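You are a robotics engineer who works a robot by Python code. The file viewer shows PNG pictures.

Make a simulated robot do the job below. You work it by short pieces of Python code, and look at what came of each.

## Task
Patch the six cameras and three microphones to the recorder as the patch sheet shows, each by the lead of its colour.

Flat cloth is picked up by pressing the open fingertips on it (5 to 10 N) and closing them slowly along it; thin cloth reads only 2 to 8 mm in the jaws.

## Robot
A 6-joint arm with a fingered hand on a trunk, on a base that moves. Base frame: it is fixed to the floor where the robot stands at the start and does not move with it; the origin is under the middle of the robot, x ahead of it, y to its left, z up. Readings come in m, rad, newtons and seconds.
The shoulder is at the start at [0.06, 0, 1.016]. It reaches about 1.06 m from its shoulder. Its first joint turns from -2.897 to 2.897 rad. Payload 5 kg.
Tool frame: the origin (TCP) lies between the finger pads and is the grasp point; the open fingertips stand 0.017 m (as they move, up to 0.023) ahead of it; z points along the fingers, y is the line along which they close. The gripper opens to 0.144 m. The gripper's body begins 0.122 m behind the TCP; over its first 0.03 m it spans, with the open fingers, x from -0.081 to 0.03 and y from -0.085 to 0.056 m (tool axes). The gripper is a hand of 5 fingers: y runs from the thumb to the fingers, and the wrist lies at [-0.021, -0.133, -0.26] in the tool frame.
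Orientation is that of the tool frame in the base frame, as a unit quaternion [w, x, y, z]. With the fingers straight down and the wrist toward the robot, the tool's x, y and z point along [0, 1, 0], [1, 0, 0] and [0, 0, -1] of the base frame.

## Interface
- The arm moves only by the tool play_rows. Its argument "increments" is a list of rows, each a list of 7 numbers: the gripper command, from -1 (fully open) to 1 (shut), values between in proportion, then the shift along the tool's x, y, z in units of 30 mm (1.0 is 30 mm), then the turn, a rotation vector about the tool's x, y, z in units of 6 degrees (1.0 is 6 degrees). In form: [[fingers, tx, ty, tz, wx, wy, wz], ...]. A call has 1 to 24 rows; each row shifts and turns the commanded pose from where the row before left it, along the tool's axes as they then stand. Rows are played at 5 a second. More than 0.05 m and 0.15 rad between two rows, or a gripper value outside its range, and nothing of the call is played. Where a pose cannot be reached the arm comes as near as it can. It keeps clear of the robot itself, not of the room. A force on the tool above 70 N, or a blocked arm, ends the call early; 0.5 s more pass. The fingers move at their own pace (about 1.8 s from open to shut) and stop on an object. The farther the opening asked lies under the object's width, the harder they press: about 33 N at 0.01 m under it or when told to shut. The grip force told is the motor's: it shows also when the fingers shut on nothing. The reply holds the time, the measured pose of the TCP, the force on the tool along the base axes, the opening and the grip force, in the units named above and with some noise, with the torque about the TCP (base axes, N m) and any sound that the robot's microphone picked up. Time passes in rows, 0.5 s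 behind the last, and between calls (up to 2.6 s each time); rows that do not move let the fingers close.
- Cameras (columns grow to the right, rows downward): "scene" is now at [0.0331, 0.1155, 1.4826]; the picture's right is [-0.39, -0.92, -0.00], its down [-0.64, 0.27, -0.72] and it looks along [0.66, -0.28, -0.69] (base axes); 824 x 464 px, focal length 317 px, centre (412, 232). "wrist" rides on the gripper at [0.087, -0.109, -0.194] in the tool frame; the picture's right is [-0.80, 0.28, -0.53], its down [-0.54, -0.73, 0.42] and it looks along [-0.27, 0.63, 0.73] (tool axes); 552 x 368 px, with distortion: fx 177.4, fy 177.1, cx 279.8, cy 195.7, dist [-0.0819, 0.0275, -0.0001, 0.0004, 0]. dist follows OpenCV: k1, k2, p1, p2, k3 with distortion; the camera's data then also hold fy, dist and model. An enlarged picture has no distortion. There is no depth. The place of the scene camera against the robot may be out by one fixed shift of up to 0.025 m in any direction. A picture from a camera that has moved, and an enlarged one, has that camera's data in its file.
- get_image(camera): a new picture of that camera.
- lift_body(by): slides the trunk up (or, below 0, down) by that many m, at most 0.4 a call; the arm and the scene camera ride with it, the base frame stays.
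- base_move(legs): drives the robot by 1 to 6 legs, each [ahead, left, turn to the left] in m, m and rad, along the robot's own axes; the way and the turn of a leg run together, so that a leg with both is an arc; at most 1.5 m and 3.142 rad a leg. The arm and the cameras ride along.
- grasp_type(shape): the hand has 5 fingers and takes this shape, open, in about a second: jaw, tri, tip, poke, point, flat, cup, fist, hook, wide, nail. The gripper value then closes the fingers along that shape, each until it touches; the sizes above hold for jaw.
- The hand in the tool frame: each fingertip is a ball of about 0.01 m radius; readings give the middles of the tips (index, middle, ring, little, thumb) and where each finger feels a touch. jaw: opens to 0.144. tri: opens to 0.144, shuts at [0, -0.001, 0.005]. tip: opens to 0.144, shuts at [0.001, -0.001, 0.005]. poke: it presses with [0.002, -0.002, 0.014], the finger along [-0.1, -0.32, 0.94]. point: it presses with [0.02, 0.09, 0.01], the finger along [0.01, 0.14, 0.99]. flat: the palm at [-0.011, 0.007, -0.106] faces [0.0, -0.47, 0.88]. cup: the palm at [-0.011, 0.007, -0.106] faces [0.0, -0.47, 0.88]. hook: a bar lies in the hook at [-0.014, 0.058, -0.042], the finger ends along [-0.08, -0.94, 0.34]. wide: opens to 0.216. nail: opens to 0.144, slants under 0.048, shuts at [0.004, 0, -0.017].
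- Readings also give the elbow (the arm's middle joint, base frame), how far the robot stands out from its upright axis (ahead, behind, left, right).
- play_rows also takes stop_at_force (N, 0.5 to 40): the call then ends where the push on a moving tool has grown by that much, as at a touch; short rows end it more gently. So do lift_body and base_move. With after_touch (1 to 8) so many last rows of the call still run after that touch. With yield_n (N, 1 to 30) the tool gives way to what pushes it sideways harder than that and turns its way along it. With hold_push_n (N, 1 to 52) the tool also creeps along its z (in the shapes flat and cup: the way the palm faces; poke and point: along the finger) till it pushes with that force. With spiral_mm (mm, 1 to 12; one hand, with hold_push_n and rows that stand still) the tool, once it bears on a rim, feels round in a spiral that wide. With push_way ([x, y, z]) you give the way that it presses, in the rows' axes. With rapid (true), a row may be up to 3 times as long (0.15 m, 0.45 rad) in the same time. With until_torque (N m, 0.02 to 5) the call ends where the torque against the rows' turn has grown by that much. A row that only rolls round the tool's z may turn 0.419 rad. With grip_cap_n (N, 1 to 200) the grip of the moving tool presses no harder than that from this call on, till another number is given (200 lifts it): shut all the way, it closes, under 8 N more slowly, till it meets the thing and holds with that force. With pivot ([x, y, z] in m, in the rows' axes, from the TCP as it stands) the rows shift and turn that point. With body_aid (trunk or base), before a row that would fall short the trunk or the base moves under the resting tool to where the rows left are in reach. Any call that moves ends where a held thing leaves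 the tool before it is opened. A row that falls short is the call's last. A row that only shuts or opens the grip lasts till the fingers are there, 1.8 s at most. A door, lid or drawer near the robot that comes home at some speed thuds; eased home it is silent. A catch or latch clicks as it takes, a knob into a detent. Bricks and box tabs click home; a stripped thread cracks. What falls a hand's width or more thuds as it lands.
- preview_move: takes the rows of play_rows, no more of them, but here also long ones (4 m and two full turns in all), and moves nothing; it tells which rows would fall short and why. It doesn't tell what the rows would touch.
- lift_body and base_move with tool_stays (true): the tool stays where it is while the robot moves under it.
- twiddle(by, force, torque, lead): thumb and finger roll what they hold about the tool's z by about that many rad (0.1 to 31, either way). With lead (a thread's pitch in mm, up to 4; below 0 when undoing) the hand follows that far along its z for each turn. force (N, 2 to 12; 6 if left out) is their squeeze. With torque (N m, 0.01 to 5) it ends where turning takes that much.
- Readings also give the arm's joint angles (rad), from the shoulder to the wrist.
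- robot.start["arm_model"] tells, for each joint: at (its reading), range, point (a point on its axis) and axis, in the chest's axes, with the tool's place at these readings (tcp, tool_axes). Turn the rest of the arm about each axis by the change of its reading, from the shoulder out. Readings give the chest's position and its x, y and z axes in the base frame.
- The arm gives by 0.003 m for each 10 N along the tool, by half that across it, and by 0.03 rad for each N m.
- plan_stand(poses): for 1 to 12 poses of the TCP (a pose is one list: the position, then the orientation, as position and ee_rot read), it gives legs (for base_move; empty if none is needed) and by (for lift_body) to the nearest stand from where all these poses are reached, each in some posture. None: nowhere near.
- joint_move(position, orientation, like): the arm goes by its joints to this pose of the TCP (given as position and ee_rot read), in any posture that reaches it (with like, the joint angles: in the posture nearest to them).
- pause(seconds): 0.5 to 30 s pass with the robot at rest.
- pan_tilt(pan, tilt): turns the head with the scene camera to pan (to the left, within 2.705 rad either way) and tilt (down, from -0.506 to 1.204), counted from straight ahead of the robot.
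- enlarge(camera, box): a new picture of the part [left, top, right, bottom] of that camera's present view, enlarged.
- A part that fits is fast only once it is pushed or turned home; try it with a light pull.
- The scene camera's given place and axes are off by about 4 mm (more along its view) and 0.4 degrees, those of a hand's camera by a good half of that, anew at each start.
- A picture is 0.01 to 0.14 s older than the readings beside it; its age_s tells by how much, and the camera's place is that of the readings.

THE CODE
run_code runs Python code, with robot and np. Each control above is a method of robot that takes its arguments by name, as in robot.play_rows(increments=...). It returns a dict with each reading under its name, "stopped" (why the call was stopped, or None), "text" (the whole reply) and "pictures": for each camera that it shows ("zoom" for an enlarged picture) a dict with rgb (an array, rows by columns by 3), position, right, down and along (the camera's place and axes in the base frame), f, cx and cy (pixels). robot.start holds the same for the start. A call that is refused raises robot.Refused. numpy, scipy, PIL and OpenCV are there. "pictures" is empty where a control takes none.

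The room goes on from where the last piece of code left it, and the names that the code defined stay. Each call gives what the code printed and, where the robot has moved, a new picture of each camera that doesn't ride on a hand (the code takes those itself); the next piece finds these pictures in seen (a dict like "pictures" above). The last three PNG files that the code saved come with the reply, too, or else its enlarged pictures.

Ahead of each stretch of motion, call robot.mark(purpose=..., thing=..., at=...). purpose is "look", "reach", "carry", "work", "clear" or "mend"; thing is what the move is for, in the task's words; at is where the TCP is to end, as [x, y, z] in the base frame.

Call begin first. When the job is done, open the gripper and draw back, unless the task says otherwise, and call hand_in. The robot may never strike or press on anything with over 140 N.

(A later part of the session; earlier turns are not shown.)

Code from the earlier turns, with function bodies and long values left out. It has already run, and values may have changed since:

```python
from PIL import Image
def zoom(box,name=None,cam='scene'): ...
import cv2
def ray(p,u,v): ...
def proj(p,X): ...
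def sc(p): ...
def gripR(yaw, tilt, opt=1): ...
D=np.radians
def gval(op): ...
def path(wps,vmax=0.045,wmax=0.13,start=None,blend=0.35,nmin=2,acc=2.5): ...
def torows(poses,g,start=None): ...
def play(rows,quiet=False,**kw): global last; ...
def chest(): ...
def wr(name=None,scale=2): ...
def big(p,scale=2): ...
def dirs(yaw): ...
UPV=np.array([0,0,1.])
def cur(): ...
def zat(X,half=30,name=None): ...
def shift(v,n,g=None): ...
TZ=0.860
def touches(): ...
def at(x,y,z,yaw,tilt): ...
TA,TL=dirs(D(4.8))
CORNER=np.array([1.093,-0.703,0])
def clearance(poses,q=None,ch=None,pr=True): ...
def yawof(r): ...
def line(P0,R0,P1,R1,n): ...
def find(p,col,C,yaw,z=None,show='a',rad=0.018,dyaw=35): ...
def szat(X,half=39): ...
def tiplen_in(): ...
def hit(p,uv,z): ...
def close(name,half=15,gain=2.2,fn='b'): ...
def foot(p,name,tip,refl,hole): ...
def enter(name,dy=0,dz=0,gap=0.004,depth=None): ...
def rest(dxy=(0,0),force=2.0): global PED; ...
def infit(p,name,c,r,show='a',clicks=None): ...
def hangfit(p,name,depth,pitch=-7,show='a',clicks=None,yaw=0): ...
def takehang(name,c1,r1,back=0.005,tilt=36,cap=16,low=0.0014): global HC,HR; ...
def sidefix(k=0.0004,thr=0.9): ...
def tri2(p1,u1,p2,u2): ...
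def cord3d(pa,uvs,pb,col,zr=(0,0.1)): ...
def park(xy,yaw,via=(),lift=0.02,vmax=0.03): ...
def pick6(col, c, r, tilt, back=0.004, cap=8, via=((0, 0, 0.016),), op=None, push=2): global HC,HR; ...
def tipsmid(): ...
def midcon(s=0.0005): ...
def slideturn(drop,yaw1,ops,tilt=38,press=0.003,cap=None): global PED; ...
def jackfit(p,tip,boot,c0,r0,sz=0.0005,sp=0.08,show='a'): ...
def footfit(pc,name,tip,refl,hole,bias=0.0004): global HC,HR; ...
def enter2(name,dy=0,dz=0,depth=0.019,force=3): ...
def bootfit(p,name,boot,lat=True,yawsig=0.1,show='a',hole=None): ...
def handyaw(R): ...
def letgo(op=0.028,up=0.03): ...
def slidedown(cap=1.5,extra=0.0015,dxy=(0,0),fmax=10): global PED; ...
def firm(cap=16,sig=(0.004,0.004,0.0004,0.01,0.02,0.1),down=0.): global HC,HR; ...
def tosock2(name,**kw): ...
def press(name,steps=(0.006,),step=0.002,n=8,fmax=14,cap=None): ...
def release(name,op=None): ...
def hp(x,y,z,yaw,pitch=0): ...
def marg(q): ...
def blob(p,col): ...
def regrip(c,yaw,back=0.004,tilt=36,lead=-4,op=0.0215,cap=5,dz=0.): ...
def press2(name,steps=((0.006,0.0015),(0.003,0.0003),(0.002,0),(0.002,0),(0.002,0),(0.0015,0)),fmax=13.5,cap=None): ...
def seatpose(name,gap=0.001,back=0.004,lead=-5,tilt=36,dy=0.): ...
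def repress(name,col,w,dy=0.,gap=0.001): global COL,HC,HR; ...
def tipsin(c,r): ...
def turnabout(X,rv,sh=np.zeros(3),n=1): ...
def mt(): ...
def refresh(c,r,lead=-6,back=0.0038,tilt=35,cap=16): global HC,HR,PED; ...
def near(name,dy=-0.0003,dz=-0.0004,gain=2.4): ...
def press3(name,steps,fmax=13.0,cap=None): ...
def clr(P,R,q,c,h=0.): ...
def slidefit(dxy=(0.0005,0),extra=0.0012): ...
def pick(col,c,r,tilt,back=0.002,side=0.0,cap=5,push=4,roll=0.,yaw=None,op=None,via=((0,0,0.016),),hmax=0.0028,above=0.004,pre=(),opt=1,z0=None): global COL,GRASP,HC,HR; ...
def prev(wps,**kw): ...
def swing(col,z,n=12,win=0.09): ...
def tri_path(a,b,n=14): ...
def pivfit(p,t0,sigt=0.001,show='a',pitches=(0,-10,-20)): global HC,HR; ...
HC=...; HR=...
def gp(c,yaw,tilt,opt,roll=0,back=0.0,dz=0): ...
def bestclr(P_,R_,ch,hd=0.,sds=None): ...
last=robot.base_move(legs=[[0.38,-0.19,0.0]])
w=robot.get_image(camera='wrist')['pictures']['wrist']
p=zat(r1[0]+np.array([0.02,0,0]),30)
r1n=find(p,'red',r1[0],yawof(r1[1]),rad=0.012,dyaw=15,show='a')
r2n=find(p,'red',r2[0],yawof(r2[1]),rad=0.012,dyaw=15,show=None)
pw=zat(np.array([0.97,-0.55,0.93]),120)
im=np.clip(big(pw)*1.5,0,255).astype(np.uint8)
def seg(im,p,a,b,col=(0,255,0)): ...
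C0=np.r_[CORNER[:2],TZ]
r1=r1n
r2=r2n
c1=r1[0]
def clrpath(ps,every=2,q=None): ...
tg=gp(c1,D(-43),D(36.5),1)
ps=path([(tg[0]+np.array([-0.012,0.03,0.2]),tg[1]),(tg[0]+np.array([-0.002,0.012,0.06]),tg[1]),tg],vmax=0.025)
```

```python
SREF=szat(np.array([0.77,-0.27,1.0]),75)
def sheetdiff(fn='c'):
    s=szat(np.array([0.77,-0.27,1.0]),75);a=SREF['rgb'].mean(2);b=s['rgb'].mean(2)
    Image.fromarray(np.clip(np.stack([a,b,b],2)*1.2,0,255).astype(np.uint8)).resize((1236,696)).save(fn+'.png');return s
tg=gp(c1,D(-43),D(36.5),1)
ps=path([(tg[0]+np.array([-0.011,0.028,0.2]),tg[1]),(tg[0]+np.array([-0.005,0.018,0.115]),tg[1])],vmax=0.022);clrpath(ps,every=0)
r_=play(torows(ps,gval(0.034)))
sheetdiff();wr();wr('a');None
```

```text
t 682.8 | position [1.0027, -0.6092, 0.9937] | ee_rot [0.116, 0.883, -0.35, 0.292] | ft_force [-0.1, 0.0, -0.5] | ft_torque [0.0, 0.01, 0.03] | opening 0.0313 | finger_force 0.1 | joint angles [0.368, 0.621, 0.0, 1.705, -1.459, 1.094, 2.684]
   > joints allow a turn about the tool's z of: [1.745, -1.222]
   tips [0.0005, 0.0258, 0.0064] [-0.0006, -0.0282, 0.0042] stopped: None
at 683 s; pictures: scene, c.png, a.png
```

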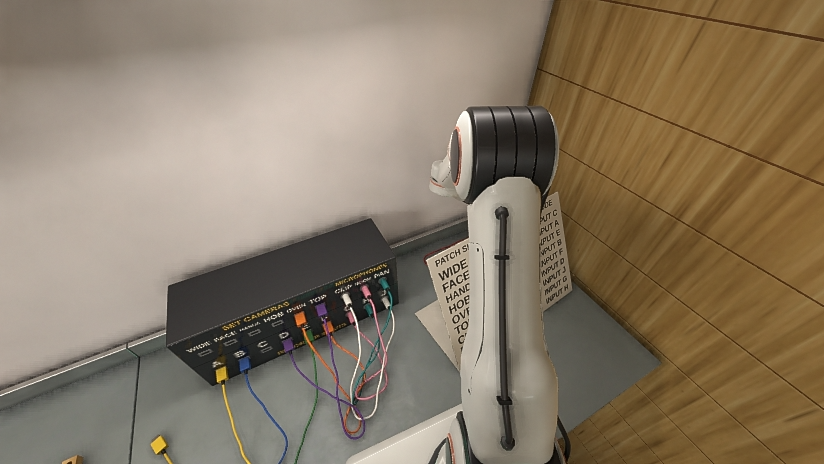

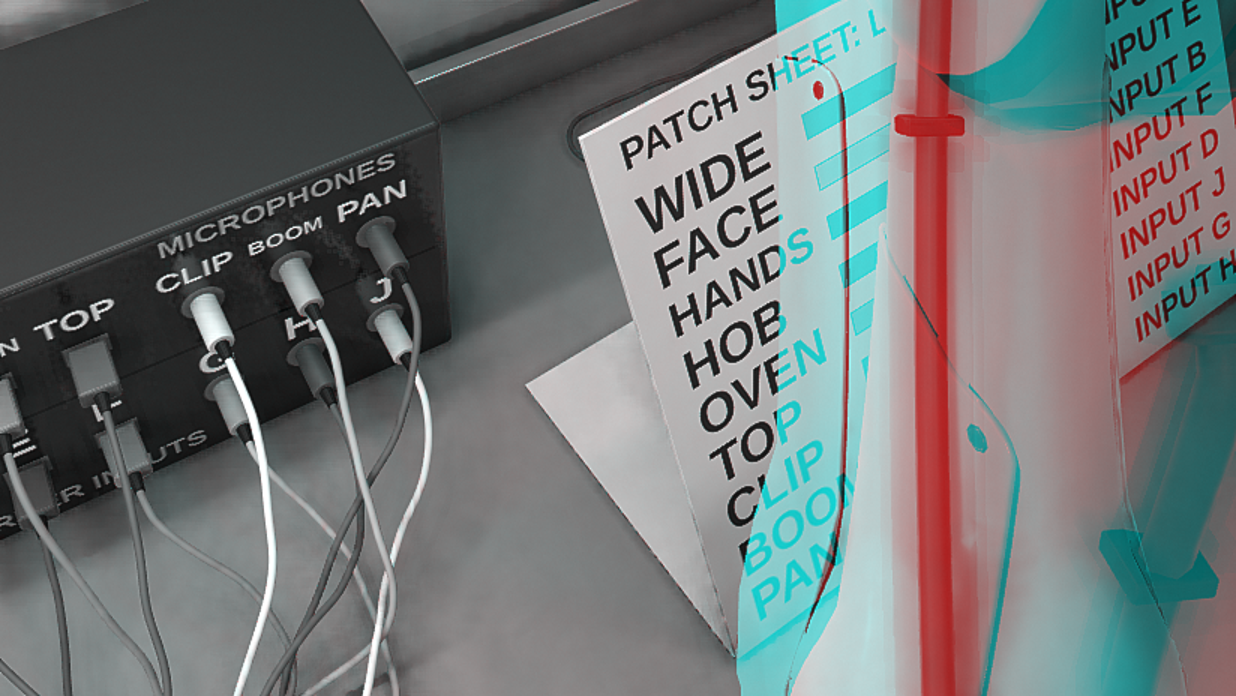

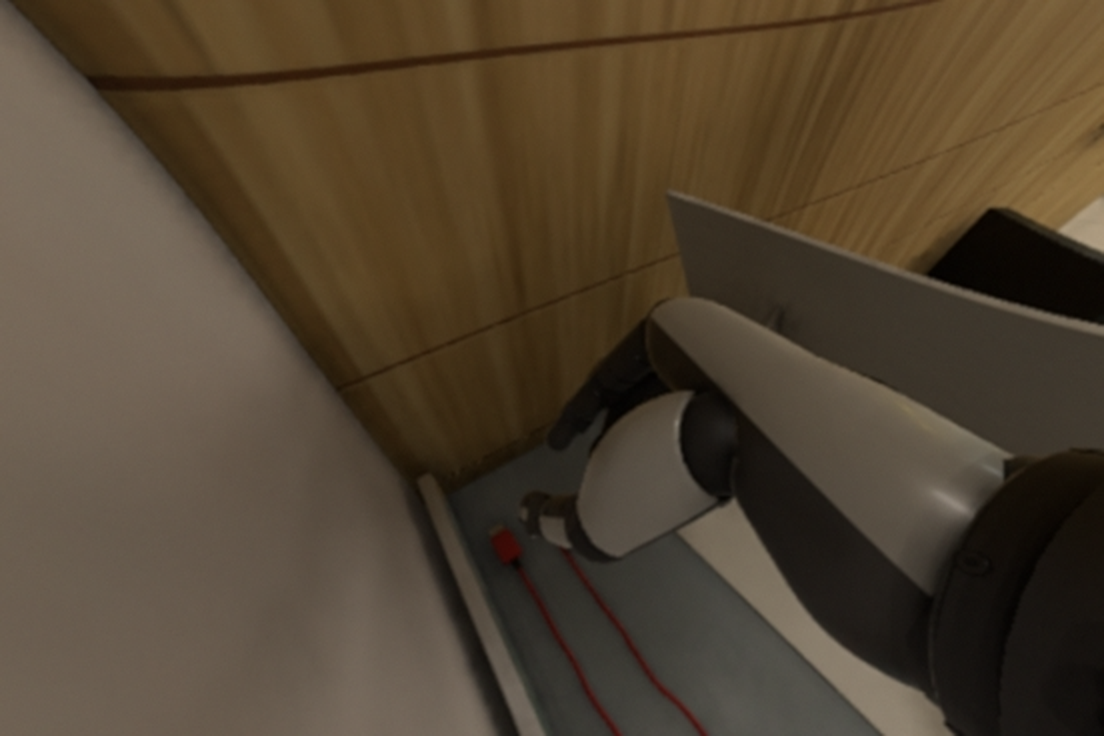

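```python
ps=path([(tg[0]+np.array([-0.001,0.016,0.028]),tg[1])],vmax=0.01);print(clrpath(ps,every=0)[0])
r_=play(torows(ps,gval(0.036)),stop_at_force=5)
sheetdiff();wr();wr('b')
p=zat(r1[0]+np.array([0.005,0,0.005]),36);r1n=find(p,'red',r1[0],yawof(r1[1]),rad=0.006,dyaw=8,show='a')
```

```text
{'sheet': (0.034, 'rMCP', 10), 'panel': (0.12, 'wrist', 10), 'backwall': (0.015, 'camera', 8), 'sidewall': (0.075, 'iDIP', 10)}
t 686.8 | position [1.0077, -0.6098, 0.9042] | ee_rot [0.115, 0.884, -0.346, 0.293] | ft_force [0.3, -0.1, -0.1] | ft_torque [0.04, 0.01, 0.01] | opening 0.034 | finger_force 0.1 | joint angles [0.37, 0.794, 0.0, 1.672, -1.546, 1.03, 2.868]
   > joints allow a turn about the tool's z of: [1.745, -1.047]
   tips [0.0012, 0.0278, 0.0053] [0.0001, -0.029, 0.0039] stopped: None
   coarse score 0.91 moved mm [0.5 0.3 0. ]
red centre [ 1.0122 -0.6273  0.866 ] yaw,pitch(down+),roll [-82.2  -0.   -0. ] n [312] rms mm [0.29] moved mm [-0.2  0.3  0. ]
at 687 s; pictures: scene, c.png, b.png, a.png
```

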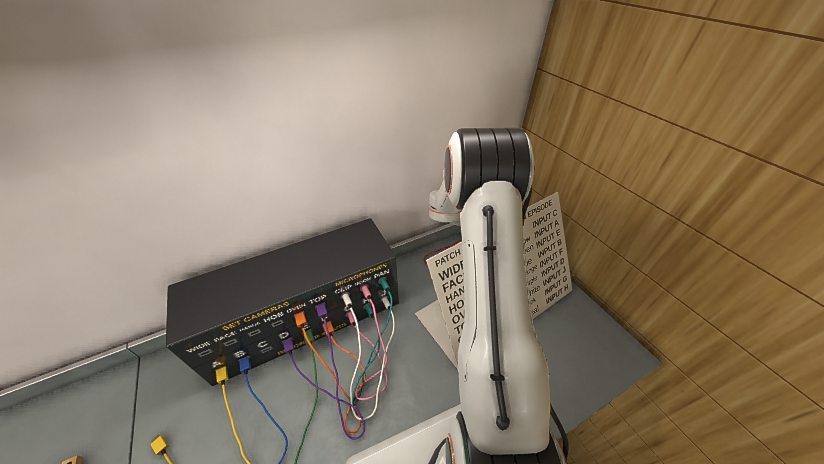

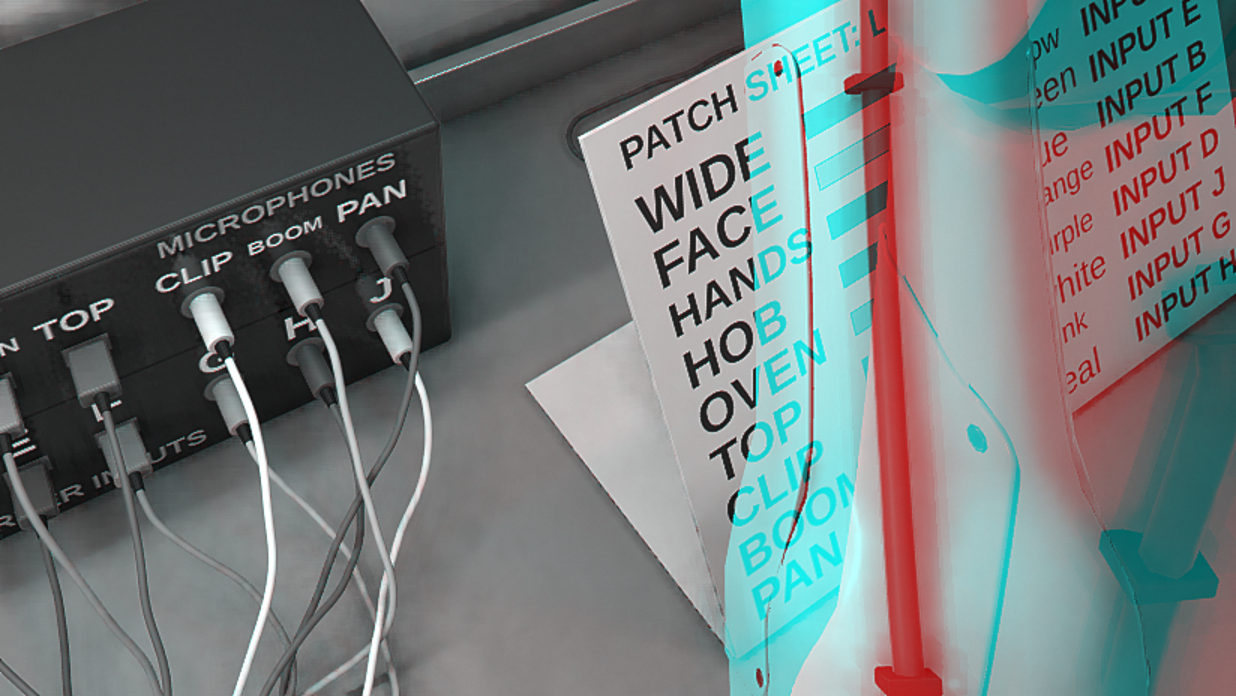

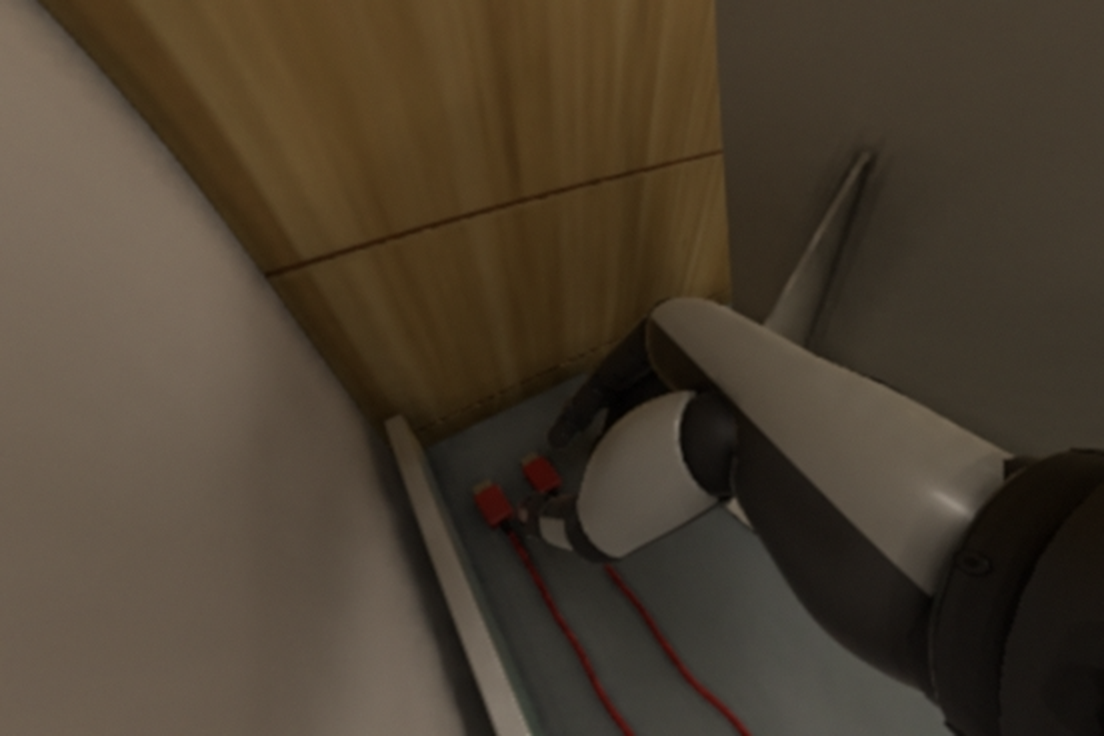

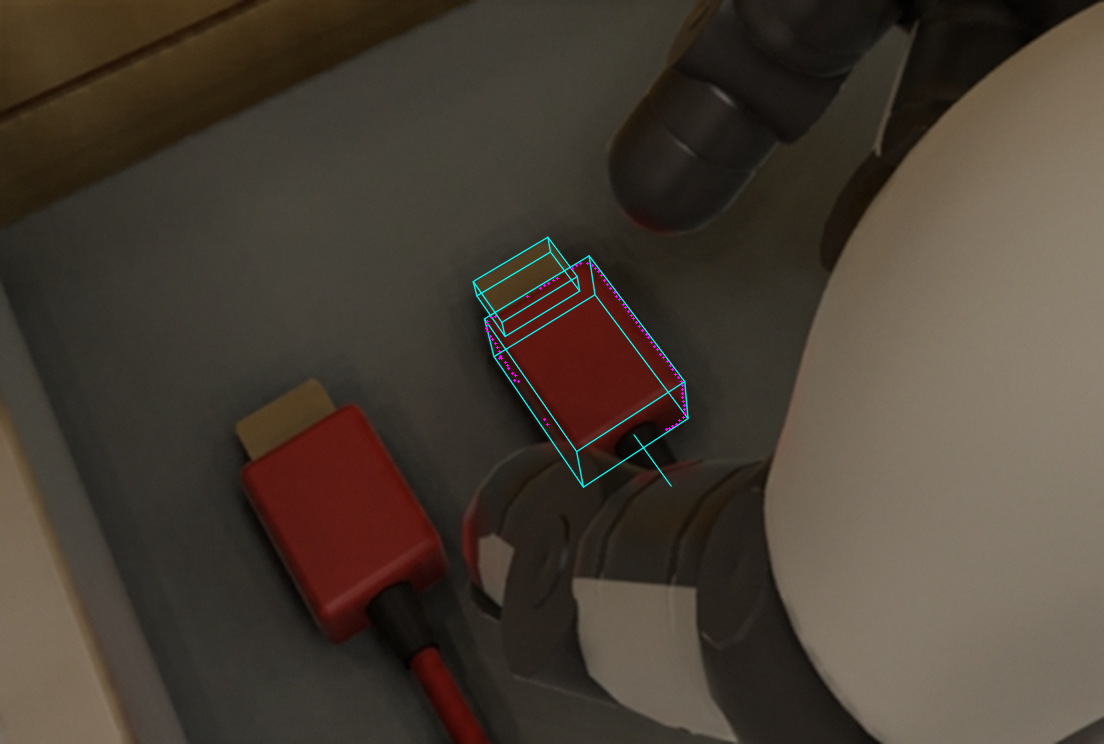

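```python
r1=r1n;c,r=r1;a,lf=dirs(yawof(r));Rg=gripR(D(-45),D(37));th=np.array([0.0,-0.029,0.004])
T0=c-0.0098*a+0.0205*lf;T0[2]=TZ+0.015;T1=T0-0.0105*lf+0.002*a
pose=lambda T:(T-Rg@th,Rg)
ps=path([pose(T0+0.014*UPV),pose(T0)],vmax=0.008,acc=1.5);ps2=line(*pose(T0),*pose(T1),4);print(clrpath(ps+ps2,every=0)[0])
robot.mark(purpose='work',thing='red plug, nudged round for the grip',at=list(map(float,pose(T1)[0])))
r_=play(torows(ps,gval(0.036)),stop_at_force=3,quiet=True);print(r_['stopped']);touches();print(T0)
p=zat(c+np.array([0.005,0,0.005]),36);Image.fromarray(np.clip(big(p)*1.6,0,255).astype(np.uint8)).save('a.png')
```

```text
{'sheet': (0.007, 'lMCP', 9), 'panel': (0.123, 'wrist', 0), 'backwall': (0.012, 'camera', 3), 'sidewall': (0.05, 'iDIP', 9)}
None
   tips [[0.9915, -0.6558, 0.8749], [1.0304, -0.6144, 0.8756]] touch [(4, [1.0334, -0.6131, 0.8598])]
[ 1.0312 -0.6148  0.875 ]
at 689 s; pictures: scene, a.png
```

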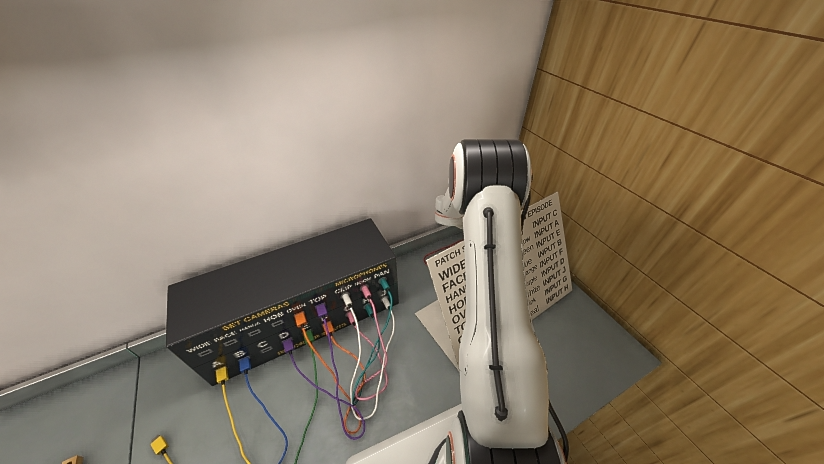

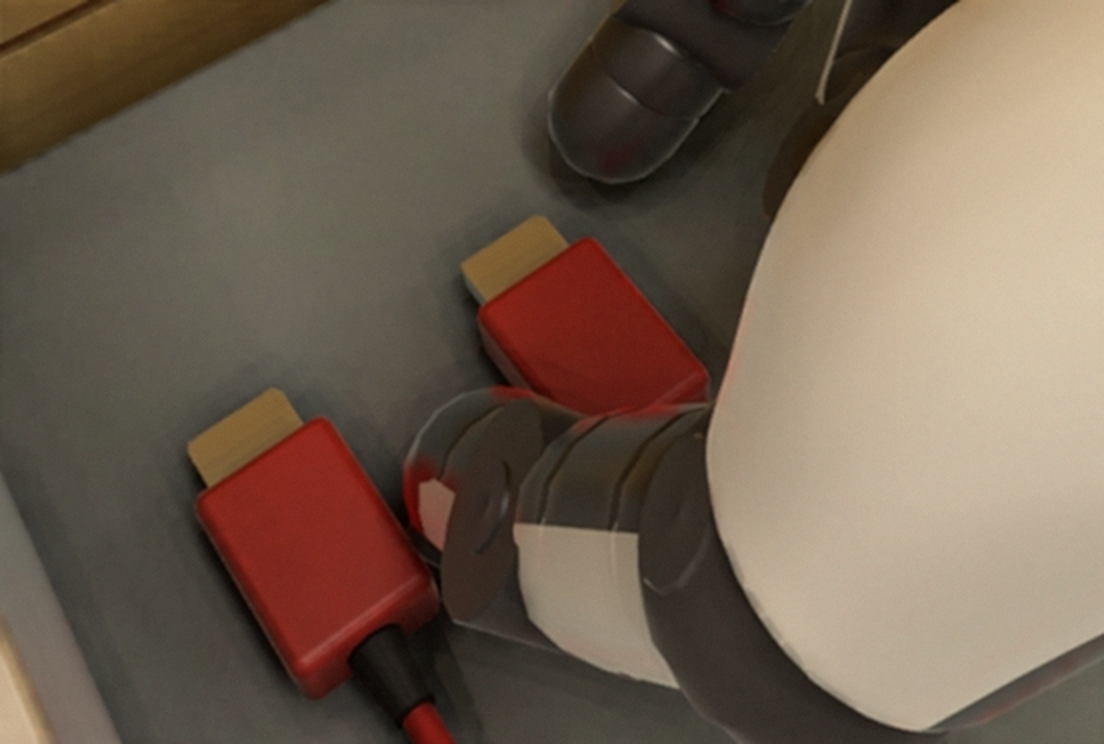

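```python
r_=play(shift(-0.009*lf+0.002*a+0.0006*UPV,4),stop_at_force=4,quiet=True);print(r_['stopped'],last['ft_force']);touches()
wr();p=zat(c+np.array([0.0,0,0.0]),32);r1n=find(p,'red',c-0.003*lf,D(-57),rad=0.008,dyaw=25,show='a');sheetdiff();None
```

```text
None [0.5, -0.2, 0.6]
   tips [[0.9838, -0.6604, 0.8747], [1.0227, -0.619, 0.8752]] touch []
   coarse score 0.68 moved mm [-5.8 -2.5  0. ]
red centre [ 1.0033 -0.6304  0.866 ] yaw,pitch(down+),roll [-83.  -0.   0.] n [249] rms mm [0.11] moved mm [ 0.3 -0.2  0. ]
at 690 s; pictures: scene, a.png, c.png
```

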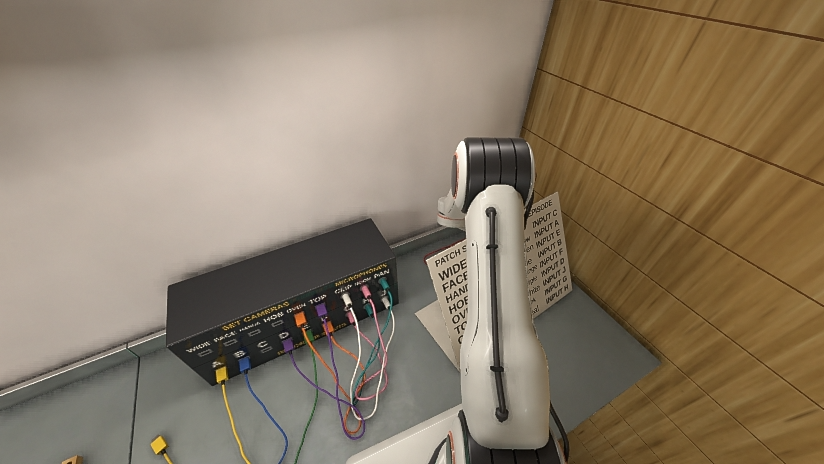

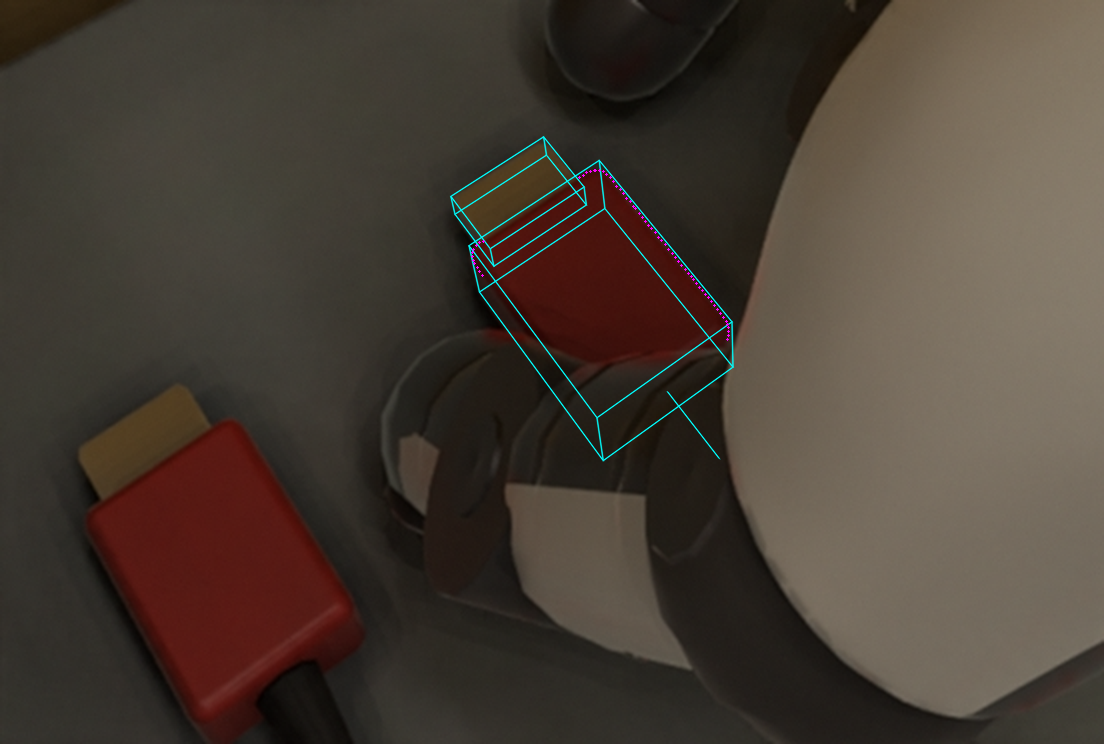

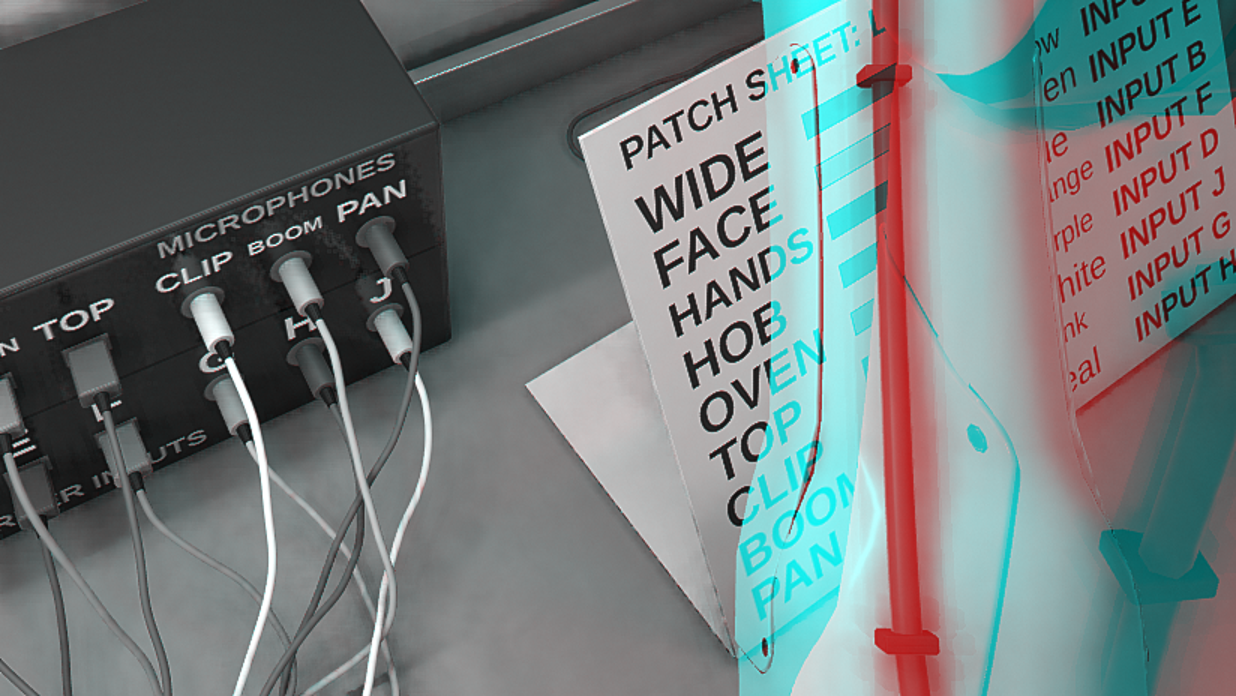

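```python
r1=r1n;c,r=r1;a,lf=dirs(yawof(r));Rg=gripR(D(-49),D(37));ix=np.array([0.001,0.0245,0.0058])
I0=c+0.009*a-0.0215*lf;I0[2]=TZ+0.0147;I1=I0+0.0145*lf-0.003*a
pose=lambda T:(T-Rg@ix,Rg)
ps=line(*cur(),*pose(I0),3)+line(*pose(I0),*pose(I1),4);print(clrpath(ps,every=0)[0])
r_=play(torows(ps,[gval(0.035),gval(0.033)]+[gval(0.030)]*5),stop_at_force=4,quiet=True);print(r_['stopped'],last['ft_force']);touches();print(I1)
wr();p=zat(c+np.array([0.004,0,0.0]),32);r1n=find(p,'red',c+0.006*lf,D(-62),rad=0.008,dyaw=25,show='a');None
```

```text
{'sheet': (0.013, 'rMCP', 0), 'panel': (0.116, 'fore0.2', 6), 'backwall': (-0.001, 'camera', 6), 'sidewall': (0.056, 'iDIP', 0)}
None [-0.2, 0.8, -0.2]
   tips [[0.9961, -0.6353, 0.8735], [1.0339, -0.6017, 0.8744]] touch []
[ 0.9971 -0.6373  0.8747]
   coarse score 0.91 moved mm [4.6 1.3 0. ]
red centre [ 1.0142 -0.628   0.866 ] yaw,pitch(down+),roll [-74.2  -0.   -0. ] n [308] rms mm [0.15] moved mm [-0.2  0.5  0. ]
at 692 s; pictures: scene, a.png
```

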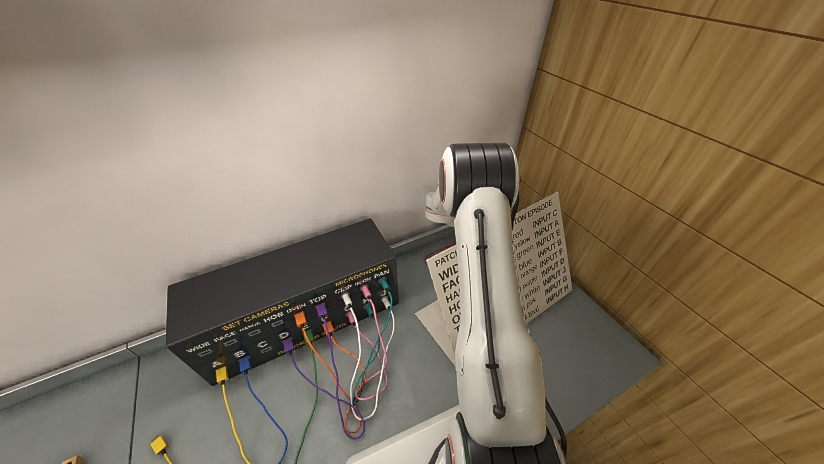

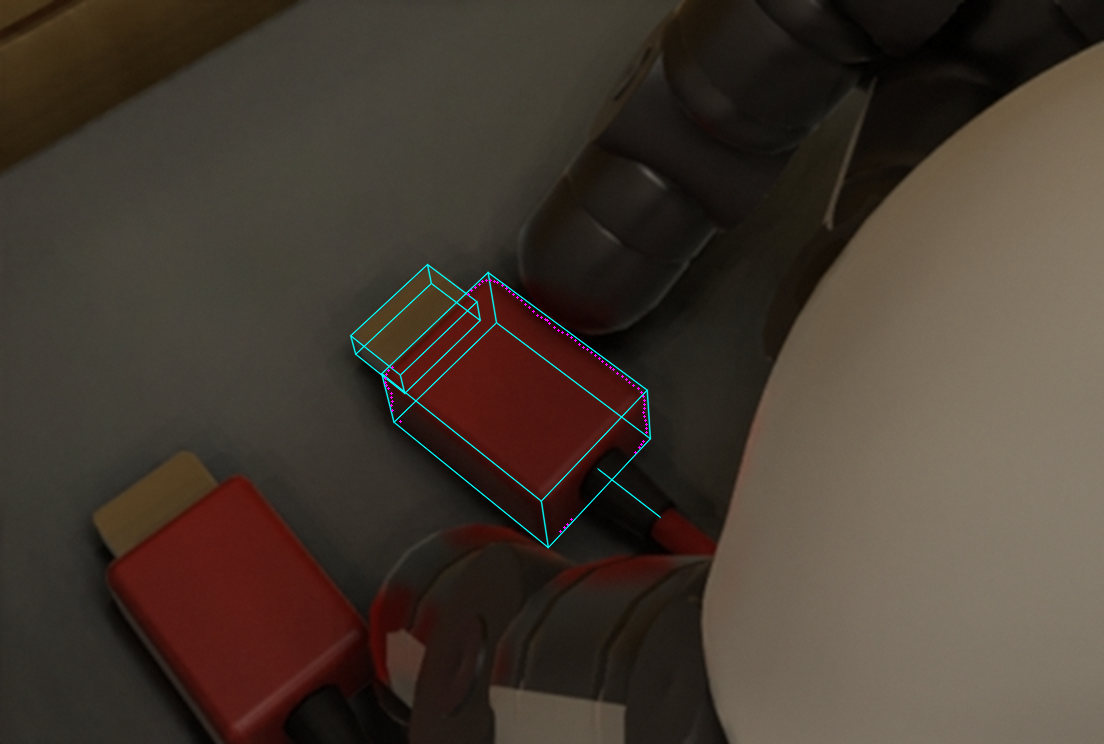

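```python
r1=r1n;print(clrpath([gp(r1[0],D(-47),D(37),1)],every=0)[0])
pick('red',*r1,D(37),back=0.0,cap=6,op=0.030,yaw=D(-47),via=(),above=0.001,hmax=0.0035)
P,R=cur();tipsin(P+R@HC,R@HR)
```

```text
{'sheet': (0.025, 'rMCP', 0), 'panel': (0.123, 'fore0.2', 0), 'backwall': (0.005, 'camera', 0), 'sidewall': (0.061, 'iDIP', 0)}
ikerr 0.0000 maxdj 0.02 q [ 0.38  0.9   0.    1.57 -1.52  1.07  2.87] j2min 0.90 {'sheet': (0.026, 'rMCP', 1), 'backwall': (-0.003, 'camera', 0), 'table': (0.02, 'iDIP', 0)}
   tips [[0.995, -0.6452, 0.8742], [1.0319, -0.611, 0.8757]] touch [(4, [1.0342, -0.6096, 0.8623])]
   pinch height 0.0157 xy error [-0.1 -0.1]
   tips [[1.0008, -0.6422, 0.8744], [1.0278, -0.6151, 0.8733]] touch [(0, [1.0083, -0.6386, 0.8721]), (4, [1.0248, -0.6167, 0.8662])]
   grip 5.9 [0.0023, 0.0185, 0.0043] [0.0005, -0.0198, 0.0042]
red centre [ 1.0141 -0.6287  0.8664] yaw,pitch(down+),roll [-62.1   0.4  -0.4] n [272] rms mm [0.28] moved mm [ 0.6 -0.3  0.4]
   tips mid in plug [-0.5 -0.5  7.8]
   tips in plug (index, thumb) [[5.2, -18.9, 8.3], [-6.2, 17.8, 7.3]] grip 5.9
at 695 s; pictures: scene, a.png
```

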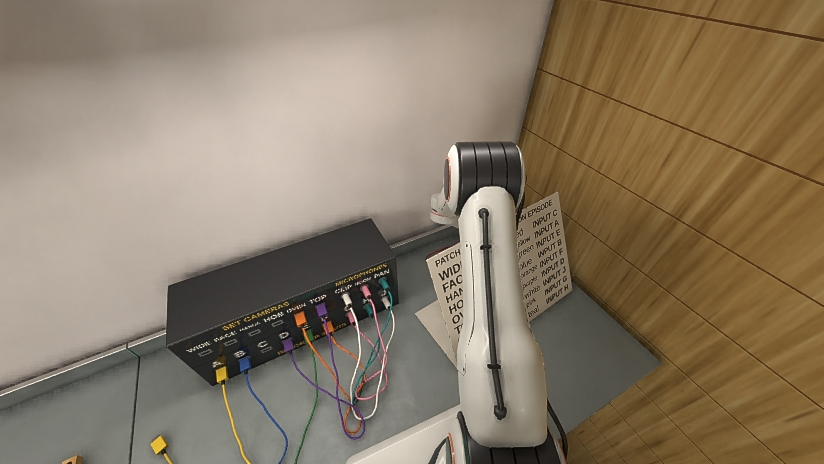

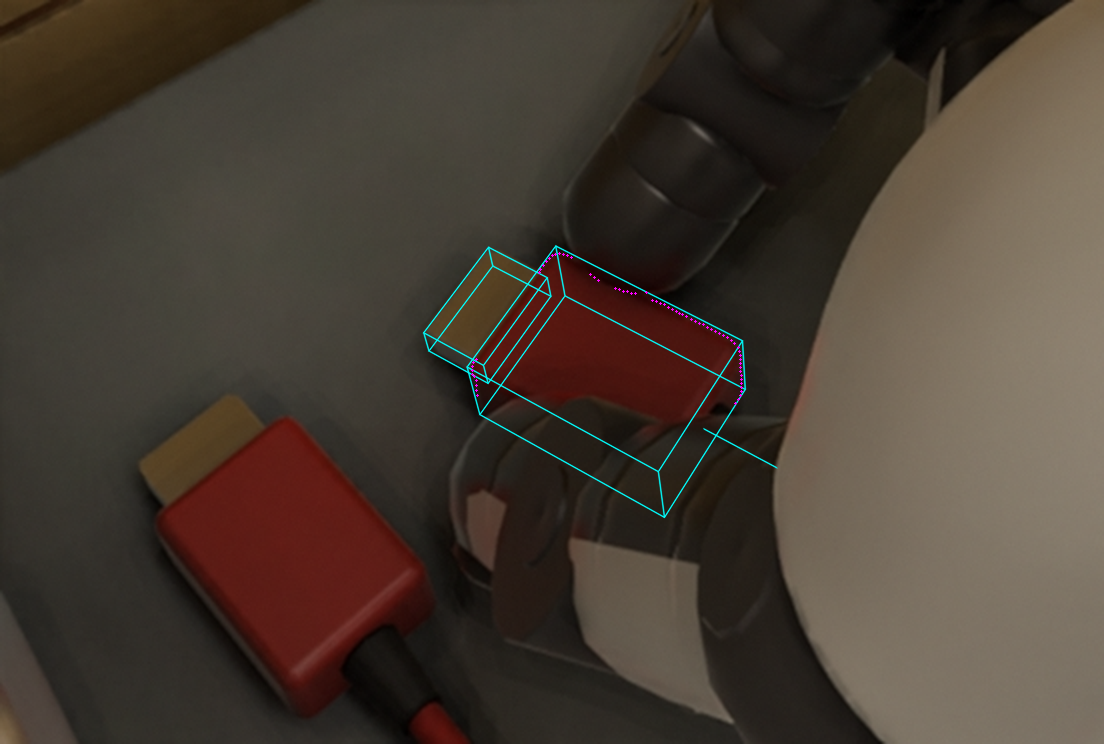

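```python
robot.mark(purpose='look',thing='room above the recorder for lifting the red lead',at=list(map(float,cur()[0])))
last=robot.pan_tilt(pan=-0.2,tilt=0.25)
P,R=cur();q0=np.array(last['joint angles'])
for yw in(-40,-20,0):
  for tl in(55,70,85):
    ps=path([(np.array([0.995,-0.595,1.08]),gripR(D(-44),D(37))),(np.array([0.96,-0.52,1.26]),gripR(D(-42),D(40))),at(0.96,-0.42,1.5,(yw-42)/2,(tl+40)/2+5),at(0.95,-0.27,1.69,yw,tl),at(0.93,-0.12,1.70,yw,tl)],vmax=0.03)
    best,we,q=clearance(ps,pr=False);print(yw,tl,round(we,4),q.round(2),{k:v for k,v in best.items() if v[0]<0.04})
```

```text
-40 55 0.0702 [-0.66  0.43  0.    0.41 -2.81  2.86  0.87] {'sheet': (0.017, 'lMCP', 7), 'backwall': (0.0, 'camera', 0), 'table': (0.03, 'iDIP', 0)}
-40 70 0.0323 [-0.71  0.35  0.    0.63 -2.86  2.84  1.14] {'sheet': (0.017, 'lMCP', 7), 'backwall': (0.0, 'camera', 0), 'table': (0.03, 'iDIP', 0)}
-40 85 0.0158 [-0.73  0.25  0.    0.94 -2.86  2.73  1.52] {'sheet': (0.017, 'lMCP', 7), 'backwall': (0.0, 'camera', 0), 'table': (0.03, 'iDIP', 0)}
-20 55 0.0074 [-0.71  0.46  0.    0.21 -2.72  2.86  0.64] {'sheet': (0.017, 'lMCP', 7), 'backwall': (0.0, 'camera', 0), 'table': (0.03, 'iDIP', 0)}
-20 70 0.0 [-0.76  0.11  0.    0.93 -2.36  2.43  1.51] {'sheet': (0.017, 'lMCP', 7), 'backwall': (0.0, 'camera', 0), 'table': (0.03, 'iDIP', 0)}
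-20 85 0.0 [-0.78 -0.03  0.    1.27 -2.37  2.24  1.96] {'sheet': (0.017, 'lMCP', 7), 'backwall': (0.0, 'camera', 0), 'table': (0.03, 'iDIP', 0)}
0 55 0.0 [-0.66  0.03  0.    0.81 -1.89  2.21  1.24] {'sheet': (0.017, 'lMCP', 7), 'backwall': (0.0, 'camera', 0), 'table': (0.03, 'iDIP', 0)}
0 70 0.0 [-0.71 -0.18  0.    1.24 -1.85  1.89  1.78] {'sheet': (0.017, 'lMCP', 7), 'backwall': (0.0, 'camera', 0), 'table': (0.03, 'iDIP', 0)}
0 85 0.0 [-0.73 -0.31  0.    1.53 -1.96  1.7   2.21] {'sheet': (0.017, 'lMCP', 7), 'backwall': (0.0, 'camera', 0), 'table': (0.03, 'iDIP', 0)}
at 697 s; pictures: scene
```

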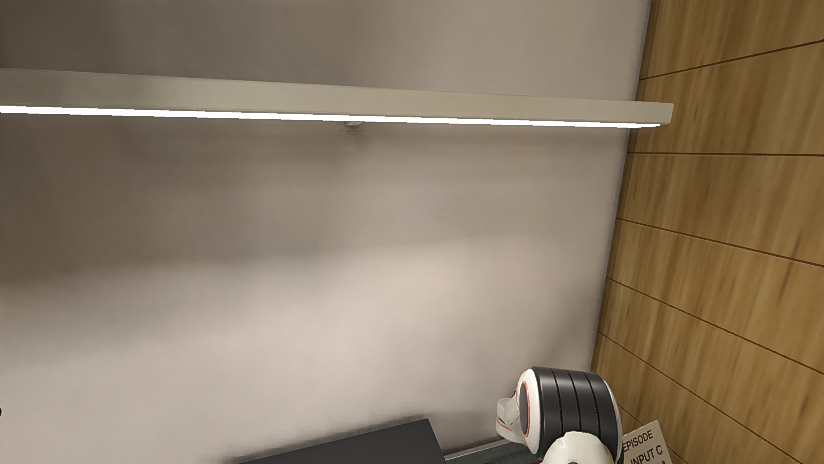

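```python
S1=sc(robot.get_image(camera='scene')['pictures']['scene'])
za=sc(zoom([280,70,422,150]));Image.fromarray(np.clip(big(za)*1.2,0,255).astype(np.uint8)).save('a.png')
zb=sc(zoom([570,70,712,150]));Image.fromarray(np.clip(big(zb)*1.2,0,255).astype(np.uint8)).save('b.png')
print(S1['position'])
```

```text
[ 0.4444 -0.0519  1.6856]
at 697 s; pictures: a.png, b.png
```

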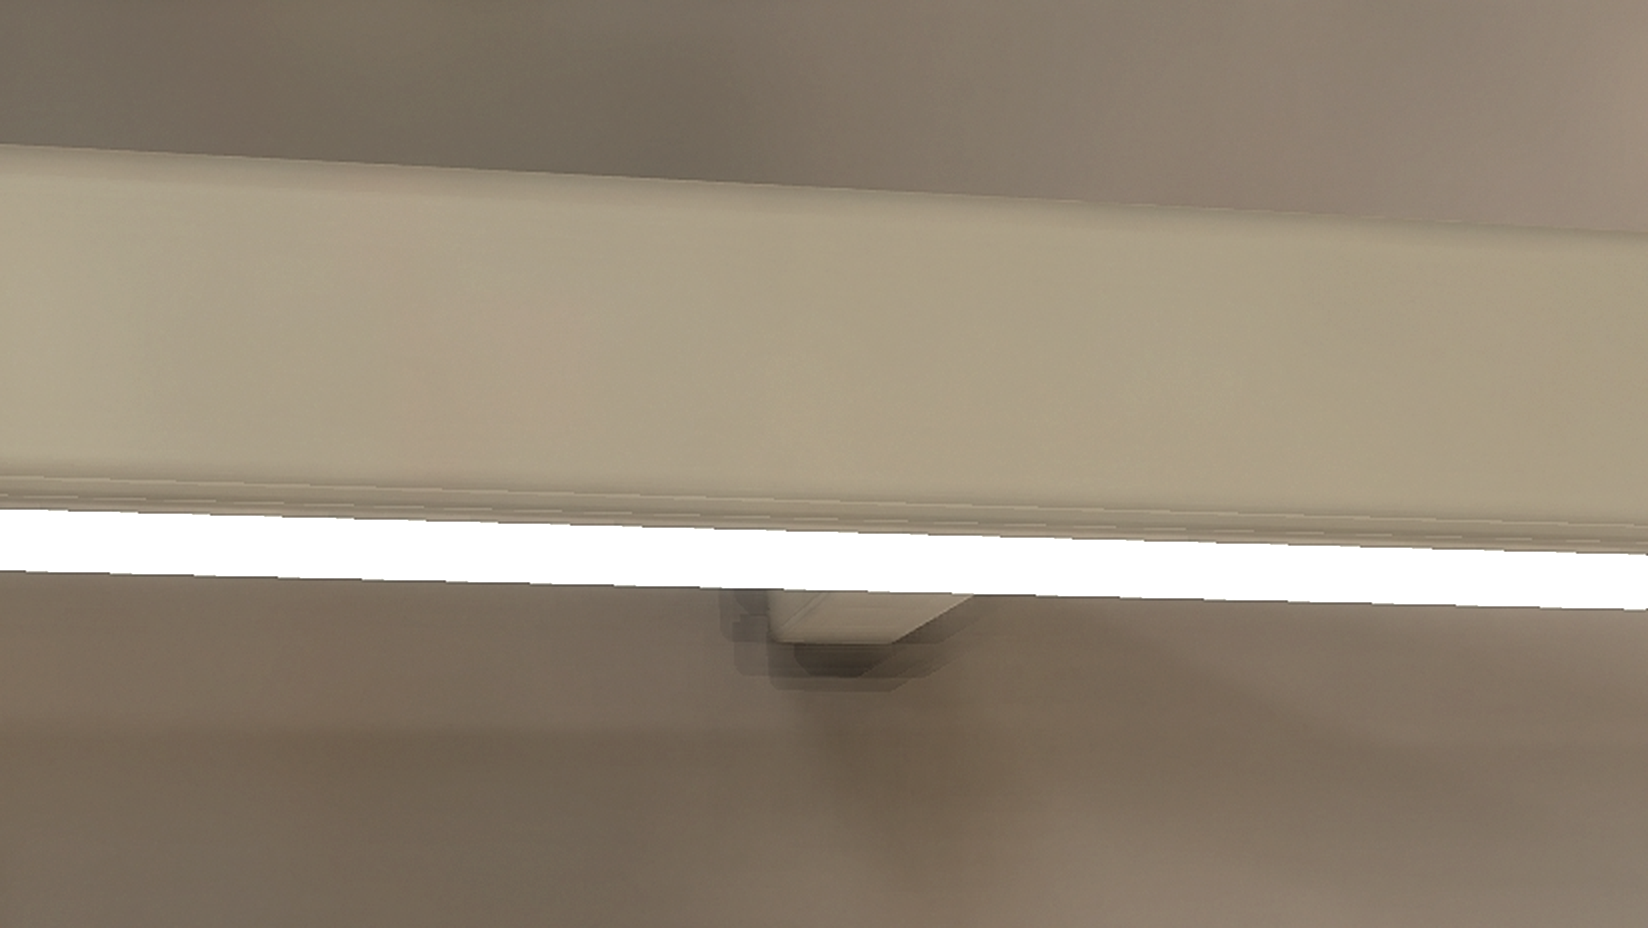

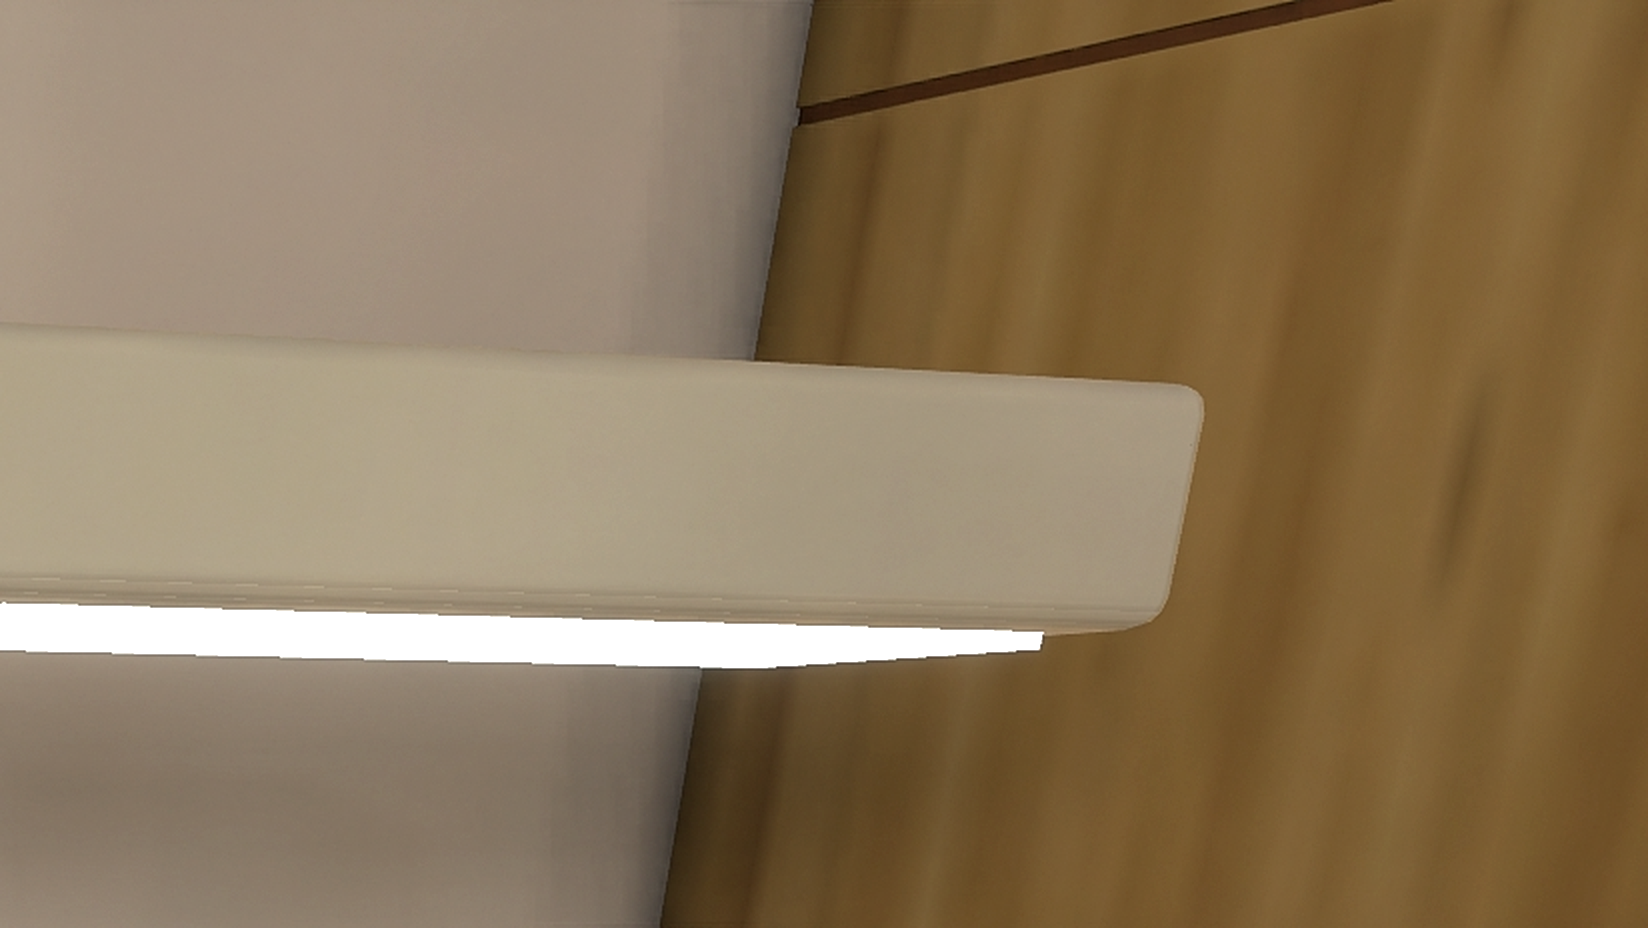

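```python
def onwall(p,uv,d):
    o,dd=ray(p,uv[0]/2,uv[1]/2);t=(-d-(o-CORNER)@TA)/(dd@TA);return o+dd*t
print('bracket foot',onwall(za,(775,643),-0.02),onwall(za,(892,643),-0.02))
for d in(0.05,0.1,0.15,0.2,0.25,0.3):
    print(d,'front bottom',onwall(za,(830,528),d).round(3),'top',onwall(za,(830,187),d).round(3),'right end',onwall(zb,(1165,615),d).round(3),'lamp back corner',onwall(zb,(765,668),d-0.07).round(3), 'side-wall gap %.3f'%((onwall(zb,(1165,615),d)-CORNER)@TL))
```

```text
bracket foot [ 1.0585 -0.0536  1.725 ] [ 1.06   -0.0716  1.7253]
0.05 front bottom [ 0.989 -0.062  1.736] top [ 0.989 -0.064  1.779] right end [ 1.046 -0.742  1.737] lamp back corner [ 1.115 -0.725  1.731] side-wall gap -0.035
0.1 front bottom [ 0.939 -0.061  1.731] top [ 0.939 -0.063  1.77 ] right end [ 0.991 -0.678  1.732] lamp back corner [ 1.06  -0.67   1.727] side-wall gap 0.034
0.15 front bottom [ 0.888 -0.06   1.726] top [ 0.889 -0.062  1.762] right end [ 0.935 -0.614  1.727] lamp back corner [ 1.005 -0.615  1.724] side-wall gap 0.102
0.2 front bottom [ 0.838 -0.059  1.722] top [ 0.838 -0.06   1.753] right end [ 0.88  -0.551  1.722] lamp back corner [ 0.951 -0.56   1.72 ] side-wall gap 0.170
0.25 front bottom [ 0.788 -0.058  1.717] top [ 0.788 -0.059  1.744] right end [ 0.824 -0.487  1.718] lamp back corner [ 0.896 -0.505  1.716] side-wall gap 0.238
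0.3 front bottom [ 0.738 -0.057  1.713] top [ 0.738 -0.058  1.736] right end [ 0.768 -0.423  1.713] lamp back corner [ 0.841 -0.45   1.712] side-wall gap 0.306
at 697 s; pictures: none, as the robot has not moved
```

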